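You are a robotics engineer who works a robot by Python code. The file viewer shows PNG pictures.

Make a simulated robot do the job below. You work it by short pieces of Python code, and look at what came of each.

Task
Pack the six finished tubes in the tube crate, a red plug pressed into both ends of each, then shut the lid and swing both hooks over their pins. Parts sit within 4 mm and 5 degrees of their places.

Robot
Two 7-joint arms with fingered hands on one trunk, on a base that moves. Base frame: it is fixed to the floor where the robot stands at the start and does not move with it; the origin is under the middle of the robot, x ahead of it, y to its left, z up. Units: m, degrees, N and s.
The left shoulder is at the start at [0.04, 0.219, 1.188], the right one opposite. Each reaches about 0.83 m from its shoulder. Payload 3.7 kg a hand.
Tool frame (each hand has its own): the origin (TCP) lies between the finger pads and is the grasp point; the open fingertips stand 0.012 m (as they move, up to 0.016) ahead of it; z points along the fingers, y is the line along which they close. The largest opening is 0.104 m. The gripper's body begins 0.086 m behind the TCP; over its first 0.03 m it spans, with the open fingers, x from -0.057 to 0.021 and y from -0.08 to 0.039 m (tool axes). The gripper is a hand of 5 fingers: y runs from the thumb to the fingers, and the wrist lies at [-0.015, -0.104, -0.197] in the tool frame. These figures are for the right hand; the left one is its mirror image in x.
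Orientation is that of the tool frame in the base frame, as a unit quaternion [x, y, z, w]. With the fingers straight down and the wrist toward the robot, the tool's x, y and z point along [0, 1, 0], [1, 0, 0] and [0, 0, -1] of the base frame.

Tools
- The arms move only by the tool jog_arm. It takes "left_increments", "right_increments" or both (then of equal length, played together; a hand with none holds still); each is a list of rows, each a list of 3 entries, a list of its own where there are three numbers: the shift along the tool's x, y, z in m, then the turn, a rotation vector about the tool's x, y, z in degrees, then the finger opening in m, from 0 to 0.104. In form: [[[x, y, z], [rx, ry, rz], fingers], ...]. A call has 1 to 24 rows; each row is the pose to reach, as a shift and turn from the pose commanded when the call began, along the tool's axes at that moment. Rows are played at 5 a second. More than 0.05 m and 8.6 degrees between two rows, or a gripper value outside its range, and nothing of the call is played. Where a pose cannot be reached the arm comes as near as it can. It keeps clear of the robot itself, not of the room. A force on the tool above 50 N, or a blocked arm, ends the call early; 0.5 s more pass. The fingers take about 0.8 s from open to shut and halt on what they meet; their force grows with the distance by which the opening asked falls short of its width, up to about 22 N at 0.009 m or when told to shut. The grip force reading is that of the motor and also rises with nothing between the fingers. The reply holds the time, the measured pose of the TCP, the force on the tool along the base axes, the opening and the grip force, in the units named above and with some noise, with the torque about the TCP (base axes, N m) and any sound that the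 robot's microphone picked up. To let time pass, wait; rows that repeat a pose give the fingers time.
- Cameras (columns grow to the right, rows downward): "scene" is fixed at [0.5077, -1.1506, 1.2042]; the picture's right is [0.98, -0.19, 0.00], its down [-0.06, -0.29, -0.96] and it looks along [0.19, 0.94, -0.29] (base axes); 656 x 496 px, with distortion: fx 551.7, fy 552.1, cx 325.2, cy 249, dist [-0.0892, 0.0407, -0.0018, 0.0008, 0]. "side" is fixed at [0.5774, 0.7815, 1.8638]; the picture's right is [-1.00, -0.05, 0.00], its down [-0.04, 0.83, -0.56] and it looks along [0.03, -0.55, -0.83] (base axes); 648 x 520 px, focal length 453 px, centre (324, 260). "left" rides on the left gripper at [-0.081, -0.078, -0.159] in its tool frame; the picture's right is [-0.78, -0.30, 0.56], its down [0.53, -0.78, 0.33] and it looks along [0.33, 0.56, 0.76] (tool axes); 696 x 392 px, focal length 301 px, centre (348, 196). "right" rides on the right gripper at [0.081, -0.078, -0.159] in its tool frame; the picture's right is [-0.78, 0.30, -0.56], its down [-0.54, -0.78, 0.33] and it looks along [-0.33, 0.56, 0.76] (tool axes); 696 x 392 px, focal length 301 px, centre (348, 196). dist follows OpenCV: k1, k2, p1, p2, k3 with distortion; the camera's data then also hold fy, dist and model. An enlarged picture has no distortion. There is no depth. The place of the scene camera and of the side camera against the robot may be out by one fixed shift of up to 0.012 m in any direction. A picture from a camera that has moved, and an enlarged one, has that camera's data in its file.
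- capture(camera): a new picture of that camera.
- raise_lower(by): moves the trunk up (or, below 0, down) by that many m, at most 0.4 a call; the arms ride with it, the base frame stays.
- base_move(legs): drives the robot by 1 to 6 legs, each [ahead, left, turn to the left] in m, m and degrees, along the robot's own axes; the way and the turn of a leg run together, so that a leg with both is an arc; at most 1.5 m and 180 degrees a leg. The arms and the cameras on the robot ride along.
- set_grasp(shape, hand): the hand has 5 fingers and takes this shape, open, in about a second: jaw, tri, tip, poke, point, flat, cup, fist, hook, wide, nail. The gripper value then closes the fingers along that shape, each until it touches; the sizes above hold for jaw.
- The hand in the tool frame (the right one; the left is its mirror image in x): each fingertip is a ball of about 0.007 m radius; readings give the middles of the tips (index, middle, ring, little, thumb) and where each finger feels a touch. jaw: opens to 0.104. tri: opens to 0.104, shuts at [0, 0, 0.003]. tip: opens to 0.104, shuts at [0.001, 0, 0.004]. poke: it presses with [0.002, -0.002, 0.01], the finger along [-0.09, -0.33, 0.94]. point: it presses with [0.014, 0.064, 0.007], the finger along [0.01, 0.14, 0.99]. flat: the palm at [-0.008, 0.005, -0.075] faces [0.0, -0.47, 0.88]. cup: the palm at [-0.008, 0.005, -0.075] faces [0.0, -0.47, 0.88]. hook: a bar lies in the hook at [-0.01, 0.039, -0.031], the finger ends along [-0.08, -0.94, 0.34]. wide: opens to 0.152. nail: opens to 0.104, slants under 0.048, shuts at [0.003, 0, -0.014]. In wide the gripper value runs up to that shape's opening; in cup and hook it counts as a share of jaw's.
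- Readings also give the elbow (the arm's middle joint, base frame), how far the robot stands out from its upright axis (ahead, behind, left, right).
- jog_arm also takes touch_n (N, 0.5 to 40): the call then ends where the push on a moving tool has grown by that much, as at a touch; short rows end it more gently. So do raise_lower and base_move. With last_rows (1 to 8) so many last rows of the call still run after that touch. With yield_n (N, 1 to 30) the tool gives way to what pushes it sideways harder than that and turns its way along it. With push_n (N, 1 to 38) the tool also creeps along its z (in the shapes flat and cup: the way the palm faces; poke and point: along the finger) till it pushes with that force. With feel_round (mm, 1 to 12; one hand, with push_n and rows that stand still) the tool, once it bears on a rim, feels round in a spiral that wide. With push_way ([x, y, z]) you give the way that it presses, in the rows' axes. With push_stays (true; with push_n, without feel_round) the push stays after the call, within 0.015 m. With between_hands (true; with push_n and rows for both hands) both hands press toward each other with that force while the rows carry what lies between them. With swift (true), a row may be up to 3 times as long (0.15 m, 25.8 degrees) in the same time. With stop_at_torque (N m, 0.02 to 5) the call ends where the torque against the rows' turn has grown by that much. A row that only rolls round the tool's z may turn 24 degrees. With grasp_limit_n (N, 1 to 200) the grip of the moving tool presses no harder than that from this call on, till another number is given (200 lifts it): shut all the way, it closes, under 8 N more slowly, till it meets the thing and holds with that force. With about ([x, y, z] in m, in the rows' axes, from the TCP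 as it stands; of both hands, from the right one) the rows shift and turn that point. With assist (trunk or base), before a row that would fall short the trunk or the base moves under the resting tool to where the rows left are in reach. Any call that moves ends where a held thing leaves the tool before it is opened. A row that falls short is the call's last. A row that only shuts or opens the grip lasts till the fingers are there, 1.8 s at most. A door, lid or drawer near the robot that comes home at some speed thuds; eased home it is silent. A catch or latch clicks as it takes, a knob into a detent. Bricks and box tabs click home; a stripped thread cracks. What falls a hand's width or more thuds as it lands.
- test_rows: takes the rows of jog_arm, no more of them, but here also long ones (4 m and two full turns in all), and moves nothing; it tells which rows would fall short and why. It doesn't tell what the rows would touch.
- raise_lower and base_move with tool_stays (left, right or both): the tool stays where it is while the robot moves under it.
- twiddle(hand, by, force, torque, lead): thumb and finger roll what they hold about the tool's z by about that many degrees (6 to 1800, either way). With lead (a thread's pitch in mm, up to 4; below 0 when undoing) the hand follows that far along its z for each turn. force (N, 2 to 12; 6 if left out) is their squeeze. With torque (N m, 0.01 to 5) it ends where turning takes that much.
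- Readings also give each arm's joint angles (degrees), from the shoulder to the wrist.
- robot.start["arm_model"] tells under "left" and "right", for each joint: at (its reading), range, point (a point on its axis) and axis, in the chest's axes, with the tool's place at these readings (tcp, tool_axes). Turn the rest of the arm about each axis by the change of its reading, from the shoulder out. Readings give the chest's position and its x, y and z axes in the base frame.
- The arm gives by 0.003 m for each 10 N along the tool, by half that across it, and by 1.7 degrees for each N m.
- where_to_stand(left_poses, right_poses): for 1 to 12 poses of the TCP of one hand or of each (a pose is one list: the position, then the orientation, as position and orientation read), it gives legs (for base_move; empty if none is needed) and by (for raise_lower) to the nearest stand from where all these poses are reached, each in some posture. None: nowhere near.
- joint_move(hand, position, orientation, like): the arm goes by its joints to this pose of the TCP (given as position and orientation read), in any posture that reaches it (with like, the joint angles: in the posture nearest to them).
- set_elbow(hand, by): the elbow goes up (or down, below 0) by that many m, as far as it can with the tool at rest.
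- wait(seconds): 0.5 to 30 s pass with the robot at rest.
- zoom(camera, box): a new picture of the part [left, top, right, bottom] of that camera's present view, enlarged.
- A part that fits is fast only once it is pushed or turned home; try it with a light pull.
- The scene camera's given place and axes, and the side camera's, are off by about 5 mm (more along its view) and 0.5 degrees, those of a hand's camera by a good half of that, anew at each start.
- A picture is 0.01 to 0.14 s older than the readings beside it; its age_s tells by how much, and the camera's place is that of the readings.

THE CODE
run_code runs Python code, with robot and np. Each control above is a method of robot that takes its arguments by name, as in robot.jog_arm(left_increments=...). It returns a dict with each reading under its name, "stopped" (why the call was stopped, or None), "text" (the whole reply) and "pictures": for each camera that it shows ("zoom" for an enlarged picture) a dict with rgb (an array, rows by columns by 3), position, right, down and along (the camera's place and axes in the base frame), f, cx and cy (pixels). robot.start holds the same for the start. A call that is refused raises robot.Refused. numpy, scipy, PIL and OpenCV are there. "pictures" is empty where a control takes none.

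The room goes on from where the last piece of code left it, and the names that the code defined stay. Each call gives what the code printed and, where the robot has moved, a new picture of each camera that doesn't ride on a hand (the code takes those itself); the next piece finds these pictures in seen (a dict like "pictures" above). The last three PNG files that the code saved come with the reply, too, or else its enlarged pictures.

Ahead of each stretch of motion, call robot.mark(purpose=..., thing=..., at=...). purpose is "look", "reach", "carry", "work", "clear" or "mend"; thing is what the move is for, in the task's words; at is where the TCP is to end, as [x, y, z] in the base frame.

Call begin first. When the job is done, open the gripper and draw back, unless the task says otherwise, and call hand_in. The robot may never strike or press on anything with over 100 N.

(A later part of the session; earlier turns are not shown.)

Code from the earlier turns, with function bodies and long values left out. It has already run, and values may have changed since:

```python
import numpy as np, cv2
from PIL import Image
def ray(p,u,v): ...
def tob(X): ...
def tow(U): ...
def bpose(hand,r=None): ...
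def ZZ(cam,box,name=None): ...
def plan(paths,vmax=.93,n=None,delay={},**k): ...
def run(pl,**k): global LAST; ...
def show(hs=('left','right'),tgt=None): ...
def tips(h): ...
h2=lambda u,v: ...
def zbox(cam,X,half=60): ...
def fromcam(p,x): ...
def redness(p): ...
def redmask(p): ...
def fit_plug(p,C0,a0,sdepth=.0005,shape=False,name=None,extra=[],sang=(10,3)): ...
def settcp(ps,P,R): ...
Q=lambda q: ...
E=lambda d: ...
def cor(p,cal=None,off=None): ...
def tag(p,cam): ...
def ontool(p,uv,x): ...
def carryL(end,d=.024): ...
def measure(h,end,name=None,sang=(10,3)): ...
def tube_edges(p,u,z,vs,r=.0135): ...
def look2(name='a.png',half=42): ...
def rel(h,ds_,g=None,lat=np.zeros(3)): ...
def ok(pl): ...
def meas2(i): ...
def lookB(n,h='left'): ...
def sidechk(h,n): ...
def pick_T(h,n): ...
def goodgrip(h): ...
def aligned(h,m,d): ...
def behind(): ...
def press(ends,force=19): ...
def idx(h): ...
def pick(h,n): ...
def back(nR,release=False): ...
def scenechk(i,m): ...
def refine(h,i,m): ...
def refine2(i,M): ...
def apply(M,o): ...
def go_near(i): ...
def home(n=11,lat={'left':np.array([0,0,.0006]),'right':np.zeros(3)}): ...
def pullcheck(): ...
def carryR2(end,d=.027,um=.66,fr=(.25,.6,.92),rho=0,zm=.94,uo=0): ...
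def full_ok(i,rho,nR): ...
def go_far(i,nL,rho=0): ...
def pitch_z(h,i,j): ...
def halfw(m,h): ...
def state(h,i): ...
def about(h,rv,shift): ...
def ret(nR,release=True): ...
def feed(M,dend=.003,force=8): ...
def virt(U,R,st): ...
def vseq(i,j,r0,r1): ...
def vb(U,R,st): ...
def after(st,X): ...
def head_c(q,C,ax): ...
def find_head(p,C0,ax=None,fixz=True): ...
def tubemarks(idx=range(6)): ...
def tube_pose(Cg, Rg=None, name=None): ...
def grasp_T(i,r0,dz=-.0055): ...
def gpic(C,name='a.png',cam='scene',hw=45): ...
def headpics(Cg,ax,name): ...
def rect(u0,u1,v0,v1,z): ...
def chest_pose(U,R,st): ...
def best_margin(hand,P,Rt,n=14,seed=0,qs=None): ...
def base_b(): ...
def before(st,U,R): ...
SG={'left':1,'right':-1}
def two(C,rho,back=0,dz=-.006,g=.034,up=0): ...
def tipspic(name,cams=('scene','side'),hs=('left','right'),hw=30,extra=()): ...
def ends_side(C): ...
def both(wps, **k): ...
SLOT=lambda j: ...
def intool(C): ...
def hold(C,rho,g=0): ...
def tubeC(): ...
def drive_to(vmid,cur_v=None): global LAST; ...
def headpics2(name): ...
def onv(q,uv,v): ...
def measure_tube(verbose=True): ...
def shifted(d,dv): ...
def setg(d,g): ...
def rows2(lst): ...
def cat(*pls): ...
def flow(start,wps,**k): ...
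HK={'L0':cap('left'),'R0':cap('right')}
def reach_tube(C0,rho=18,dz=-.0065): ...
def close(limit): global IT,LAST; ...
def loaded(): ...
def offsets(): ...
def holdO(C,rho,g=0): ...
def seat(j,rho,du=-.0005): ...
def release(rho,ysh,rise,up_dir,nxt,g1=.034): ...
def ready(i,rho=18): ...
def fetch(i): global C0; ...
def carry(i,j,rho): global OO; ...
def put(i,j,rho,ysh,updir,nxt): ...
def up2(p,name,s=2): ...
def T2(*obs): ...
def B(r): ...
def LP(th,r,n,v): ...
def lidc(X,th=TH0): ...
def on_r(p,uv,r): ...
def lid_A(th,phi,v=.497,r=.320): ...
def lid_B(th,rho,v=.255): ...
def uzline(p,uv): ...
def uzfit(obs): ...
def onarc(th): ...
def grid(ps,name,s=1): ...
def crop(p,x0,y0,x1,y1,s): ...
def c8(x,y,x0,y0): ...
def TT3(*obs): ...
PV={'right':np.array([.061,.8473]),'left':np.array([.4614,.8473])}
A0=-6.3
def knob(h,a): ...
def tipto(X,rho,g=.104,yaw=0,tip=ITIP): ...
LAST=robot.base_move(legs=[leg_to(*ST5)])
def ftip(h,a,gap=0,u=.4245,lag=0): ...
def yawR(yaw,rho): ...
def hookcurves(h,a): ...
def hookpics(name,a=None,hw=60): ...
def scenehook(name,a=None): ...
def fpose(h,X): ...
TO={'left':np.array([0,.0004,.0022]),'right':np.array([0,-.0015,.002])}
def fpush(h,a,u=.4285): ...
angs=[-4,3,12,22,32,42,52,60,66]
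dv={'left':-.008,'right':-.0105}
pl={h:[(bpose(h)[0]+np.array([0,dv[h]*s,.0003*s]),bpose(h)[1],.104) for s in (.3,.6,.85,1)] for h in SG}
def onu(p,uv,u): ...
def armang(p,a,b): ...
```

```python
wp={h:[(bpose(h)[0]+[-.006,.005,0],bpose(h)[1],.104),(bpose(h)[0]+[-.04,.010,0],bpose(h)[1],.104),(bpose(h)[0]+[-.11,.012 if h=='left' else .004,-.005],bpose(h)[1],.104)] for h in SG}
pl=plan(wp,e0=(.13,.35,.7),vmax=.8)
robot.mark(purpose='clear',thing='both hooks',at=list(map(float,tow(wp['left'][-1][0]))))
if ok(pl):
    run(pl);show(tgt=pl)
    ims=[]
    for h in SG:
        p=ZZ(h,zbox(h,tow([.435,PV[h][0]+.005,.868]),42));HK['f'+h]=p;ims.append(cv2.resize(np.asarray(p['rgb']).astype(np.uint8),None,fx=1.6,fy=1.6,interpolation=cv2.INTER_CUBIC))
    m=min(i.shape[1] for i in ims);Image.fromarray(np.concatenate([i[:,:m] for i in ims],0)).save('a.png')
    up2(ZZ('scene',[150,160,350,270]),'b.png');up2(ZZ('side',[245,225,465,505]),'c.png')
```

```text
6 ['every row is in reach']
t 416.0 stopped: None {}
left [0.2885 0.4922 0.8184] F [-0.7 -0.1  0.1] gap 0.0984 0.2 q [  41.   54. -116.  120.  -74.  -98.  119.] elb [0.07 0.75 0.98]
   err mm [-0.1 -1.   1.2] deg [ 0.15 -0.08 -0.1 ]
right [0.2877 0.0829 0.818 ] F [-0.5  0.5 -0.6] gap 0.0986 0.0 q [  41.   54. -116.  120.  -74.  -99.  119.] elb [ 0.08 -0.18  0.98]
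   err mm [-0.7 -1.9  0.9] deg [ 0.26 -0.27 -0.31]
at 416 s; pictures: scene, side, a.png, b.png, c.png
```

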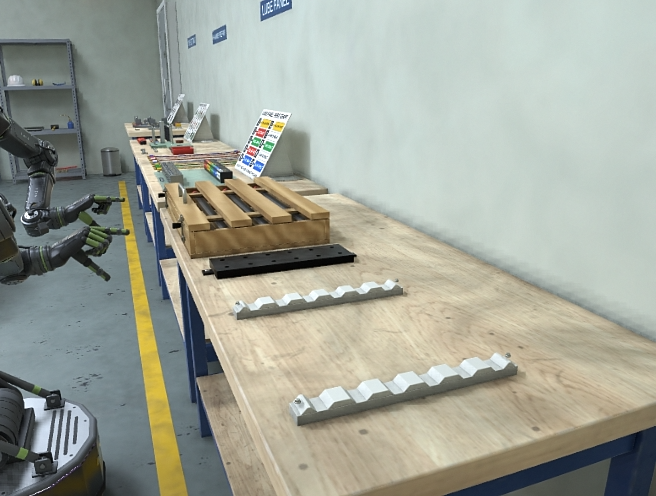

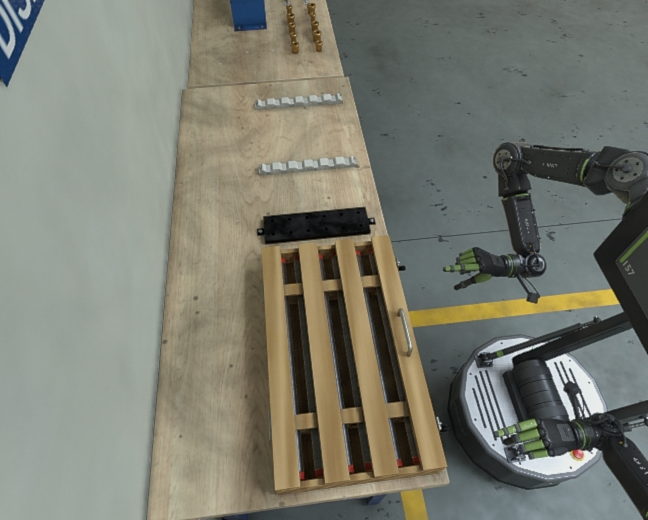

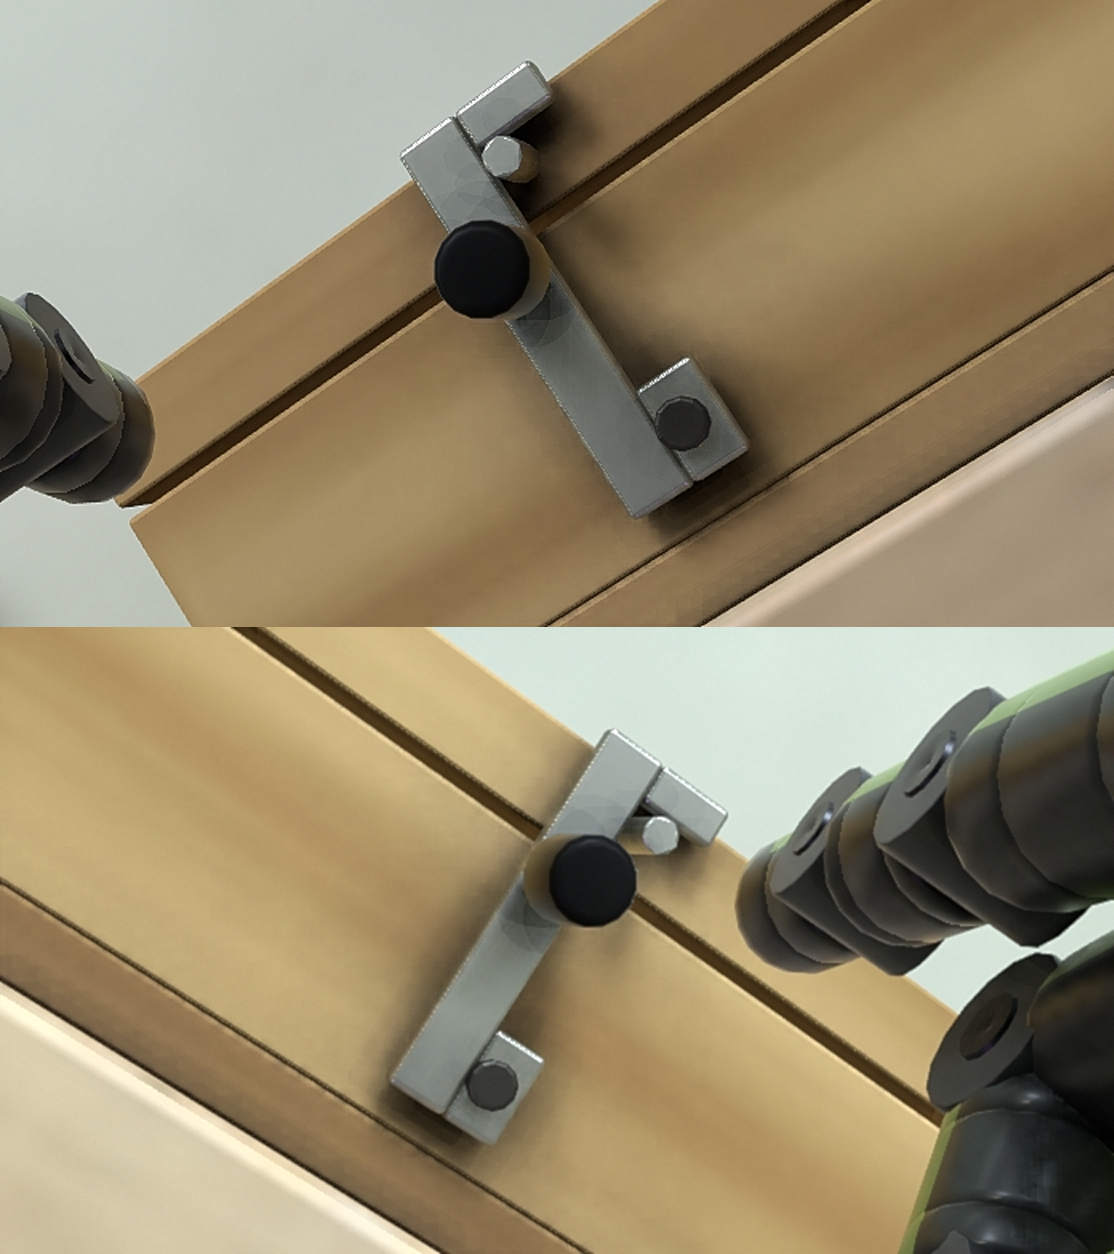

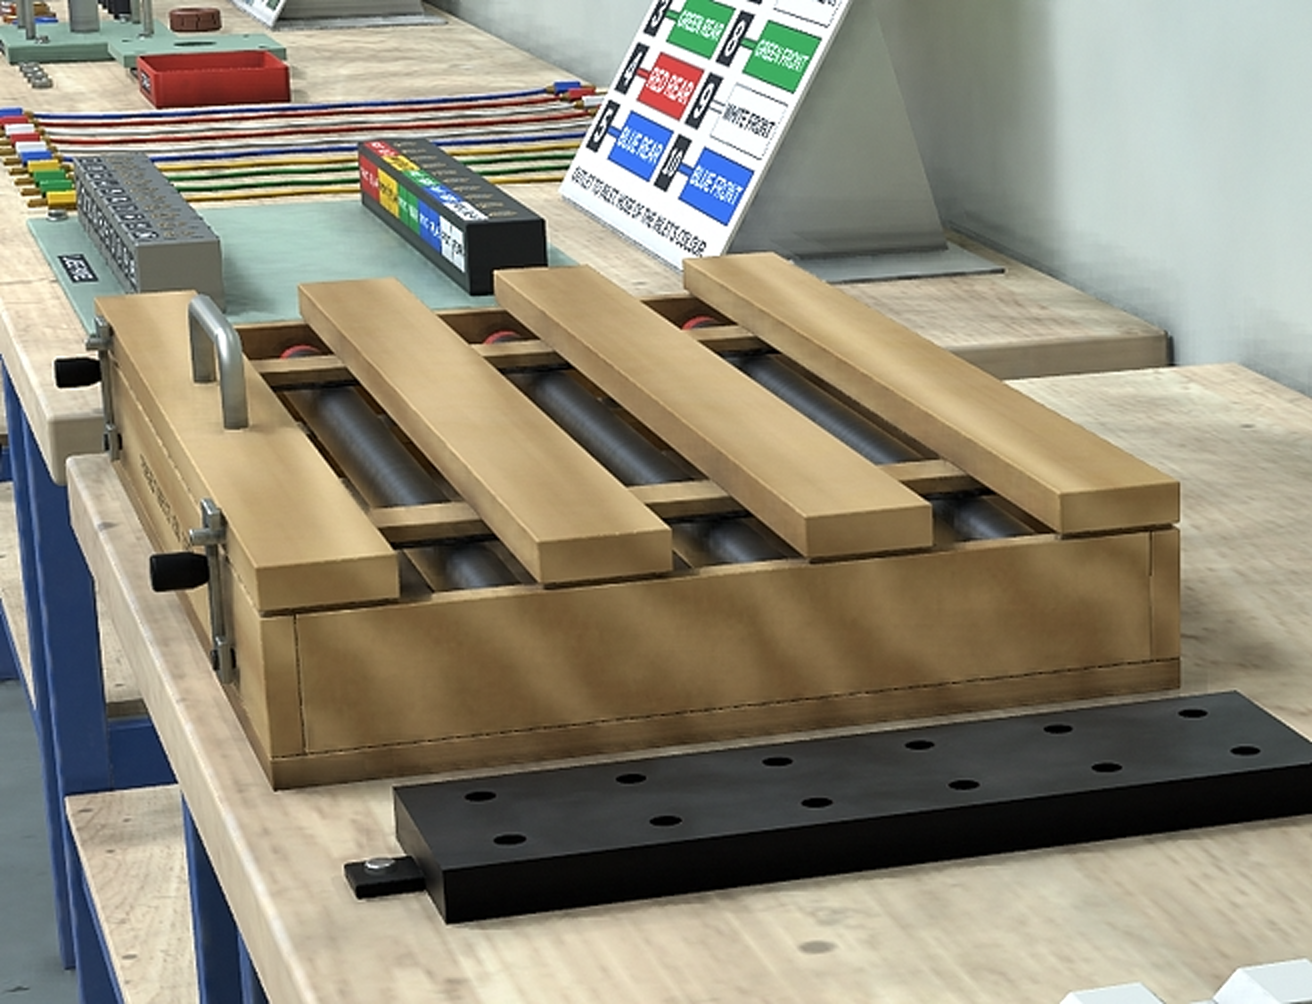

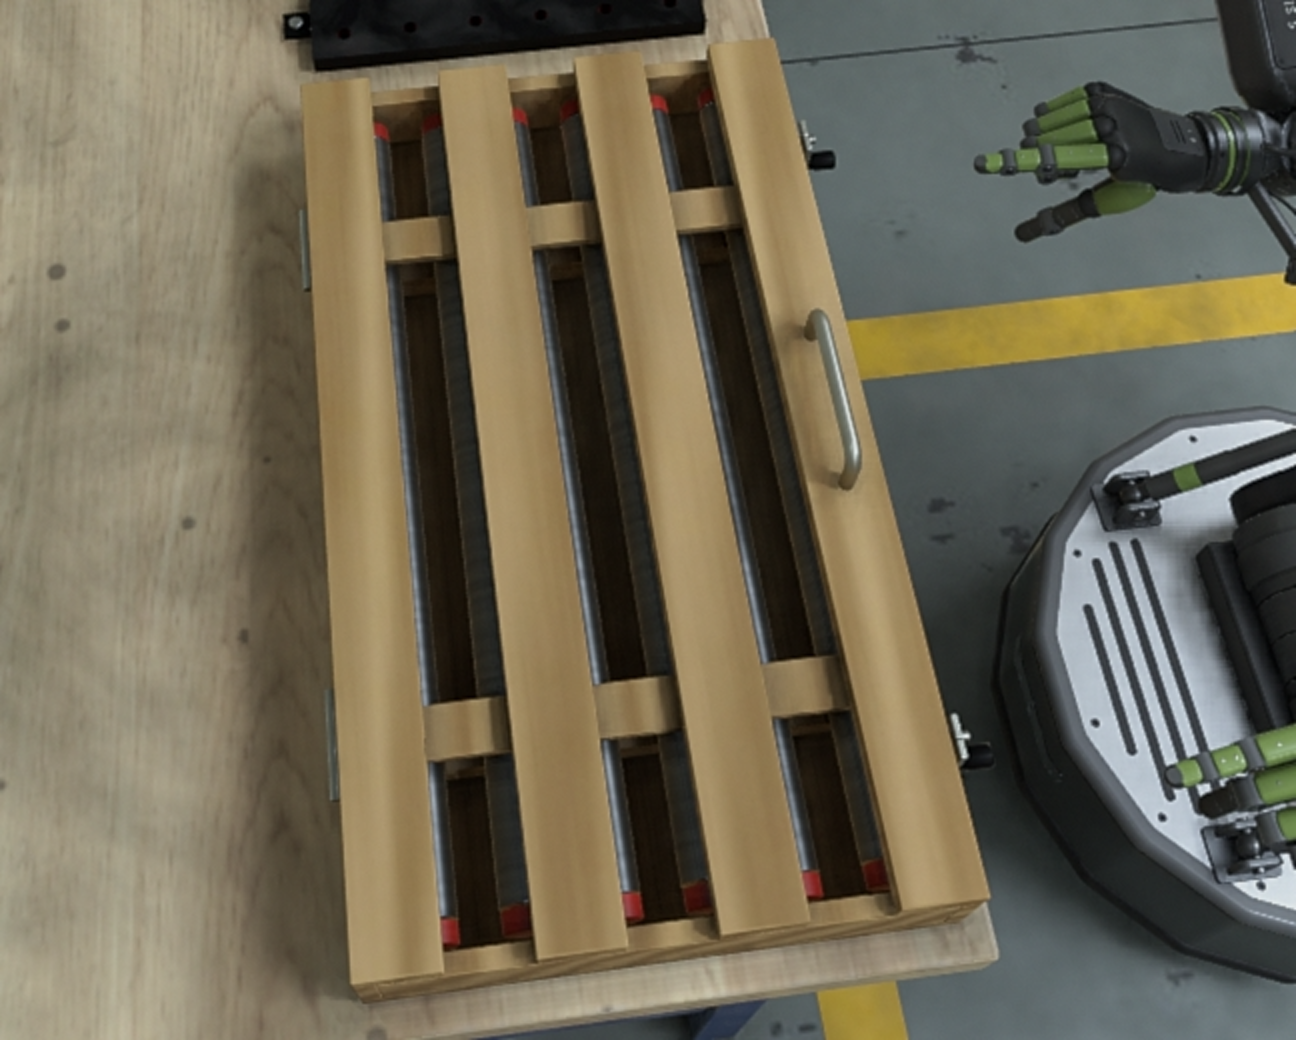

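```python
LAST=robot.wait(seconds=4)
ims=[]
for h in SG:
    p=ZZ(h,zbox(h,tow([.435,PV[h][0]+.005,.868]),42));ims.append(np.asarray(p['rgb']).astype(np.uint8))
m=min(i.shape[1] for i in ims);Image.fromarray(np.concatenate([i[:,:m] for i in ims],0)).save('a.png');show()
```

```text
t 420.0 stopped: None {}
left [0.2886 0.4921 0.8184] F [-0.1  0.3 -0.1] gap 0.0984 0.0 q [  41.   54. -116.  120.  -74.  -98.  119.] elb [0.07 0.75 0.98]
right [0.2877 0.0828 0.818 ] F [0.5 0.2 0. ] gap 0.0986 0.1 q [  41.   54. -116.  120.  -74.  -99.  119.] elb [ 0.08 -0.18  0.98]
at 420 s; pictures: scene, side, a.png
```

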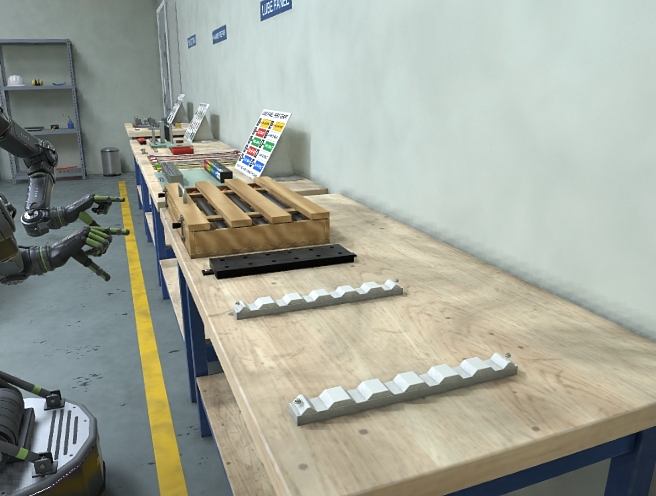

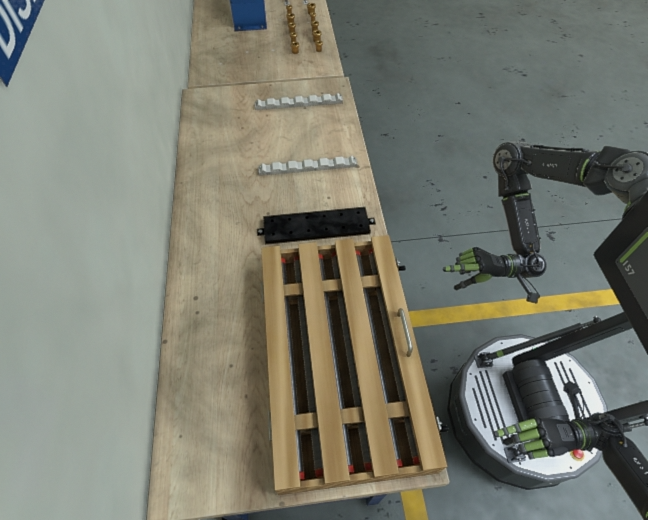

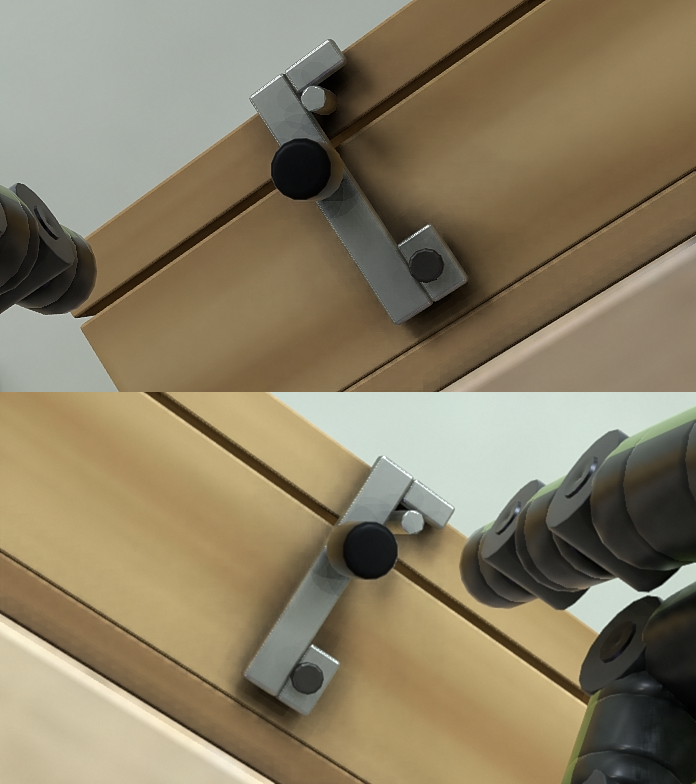

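Request:
hand_in()

```text
Handed in.
```

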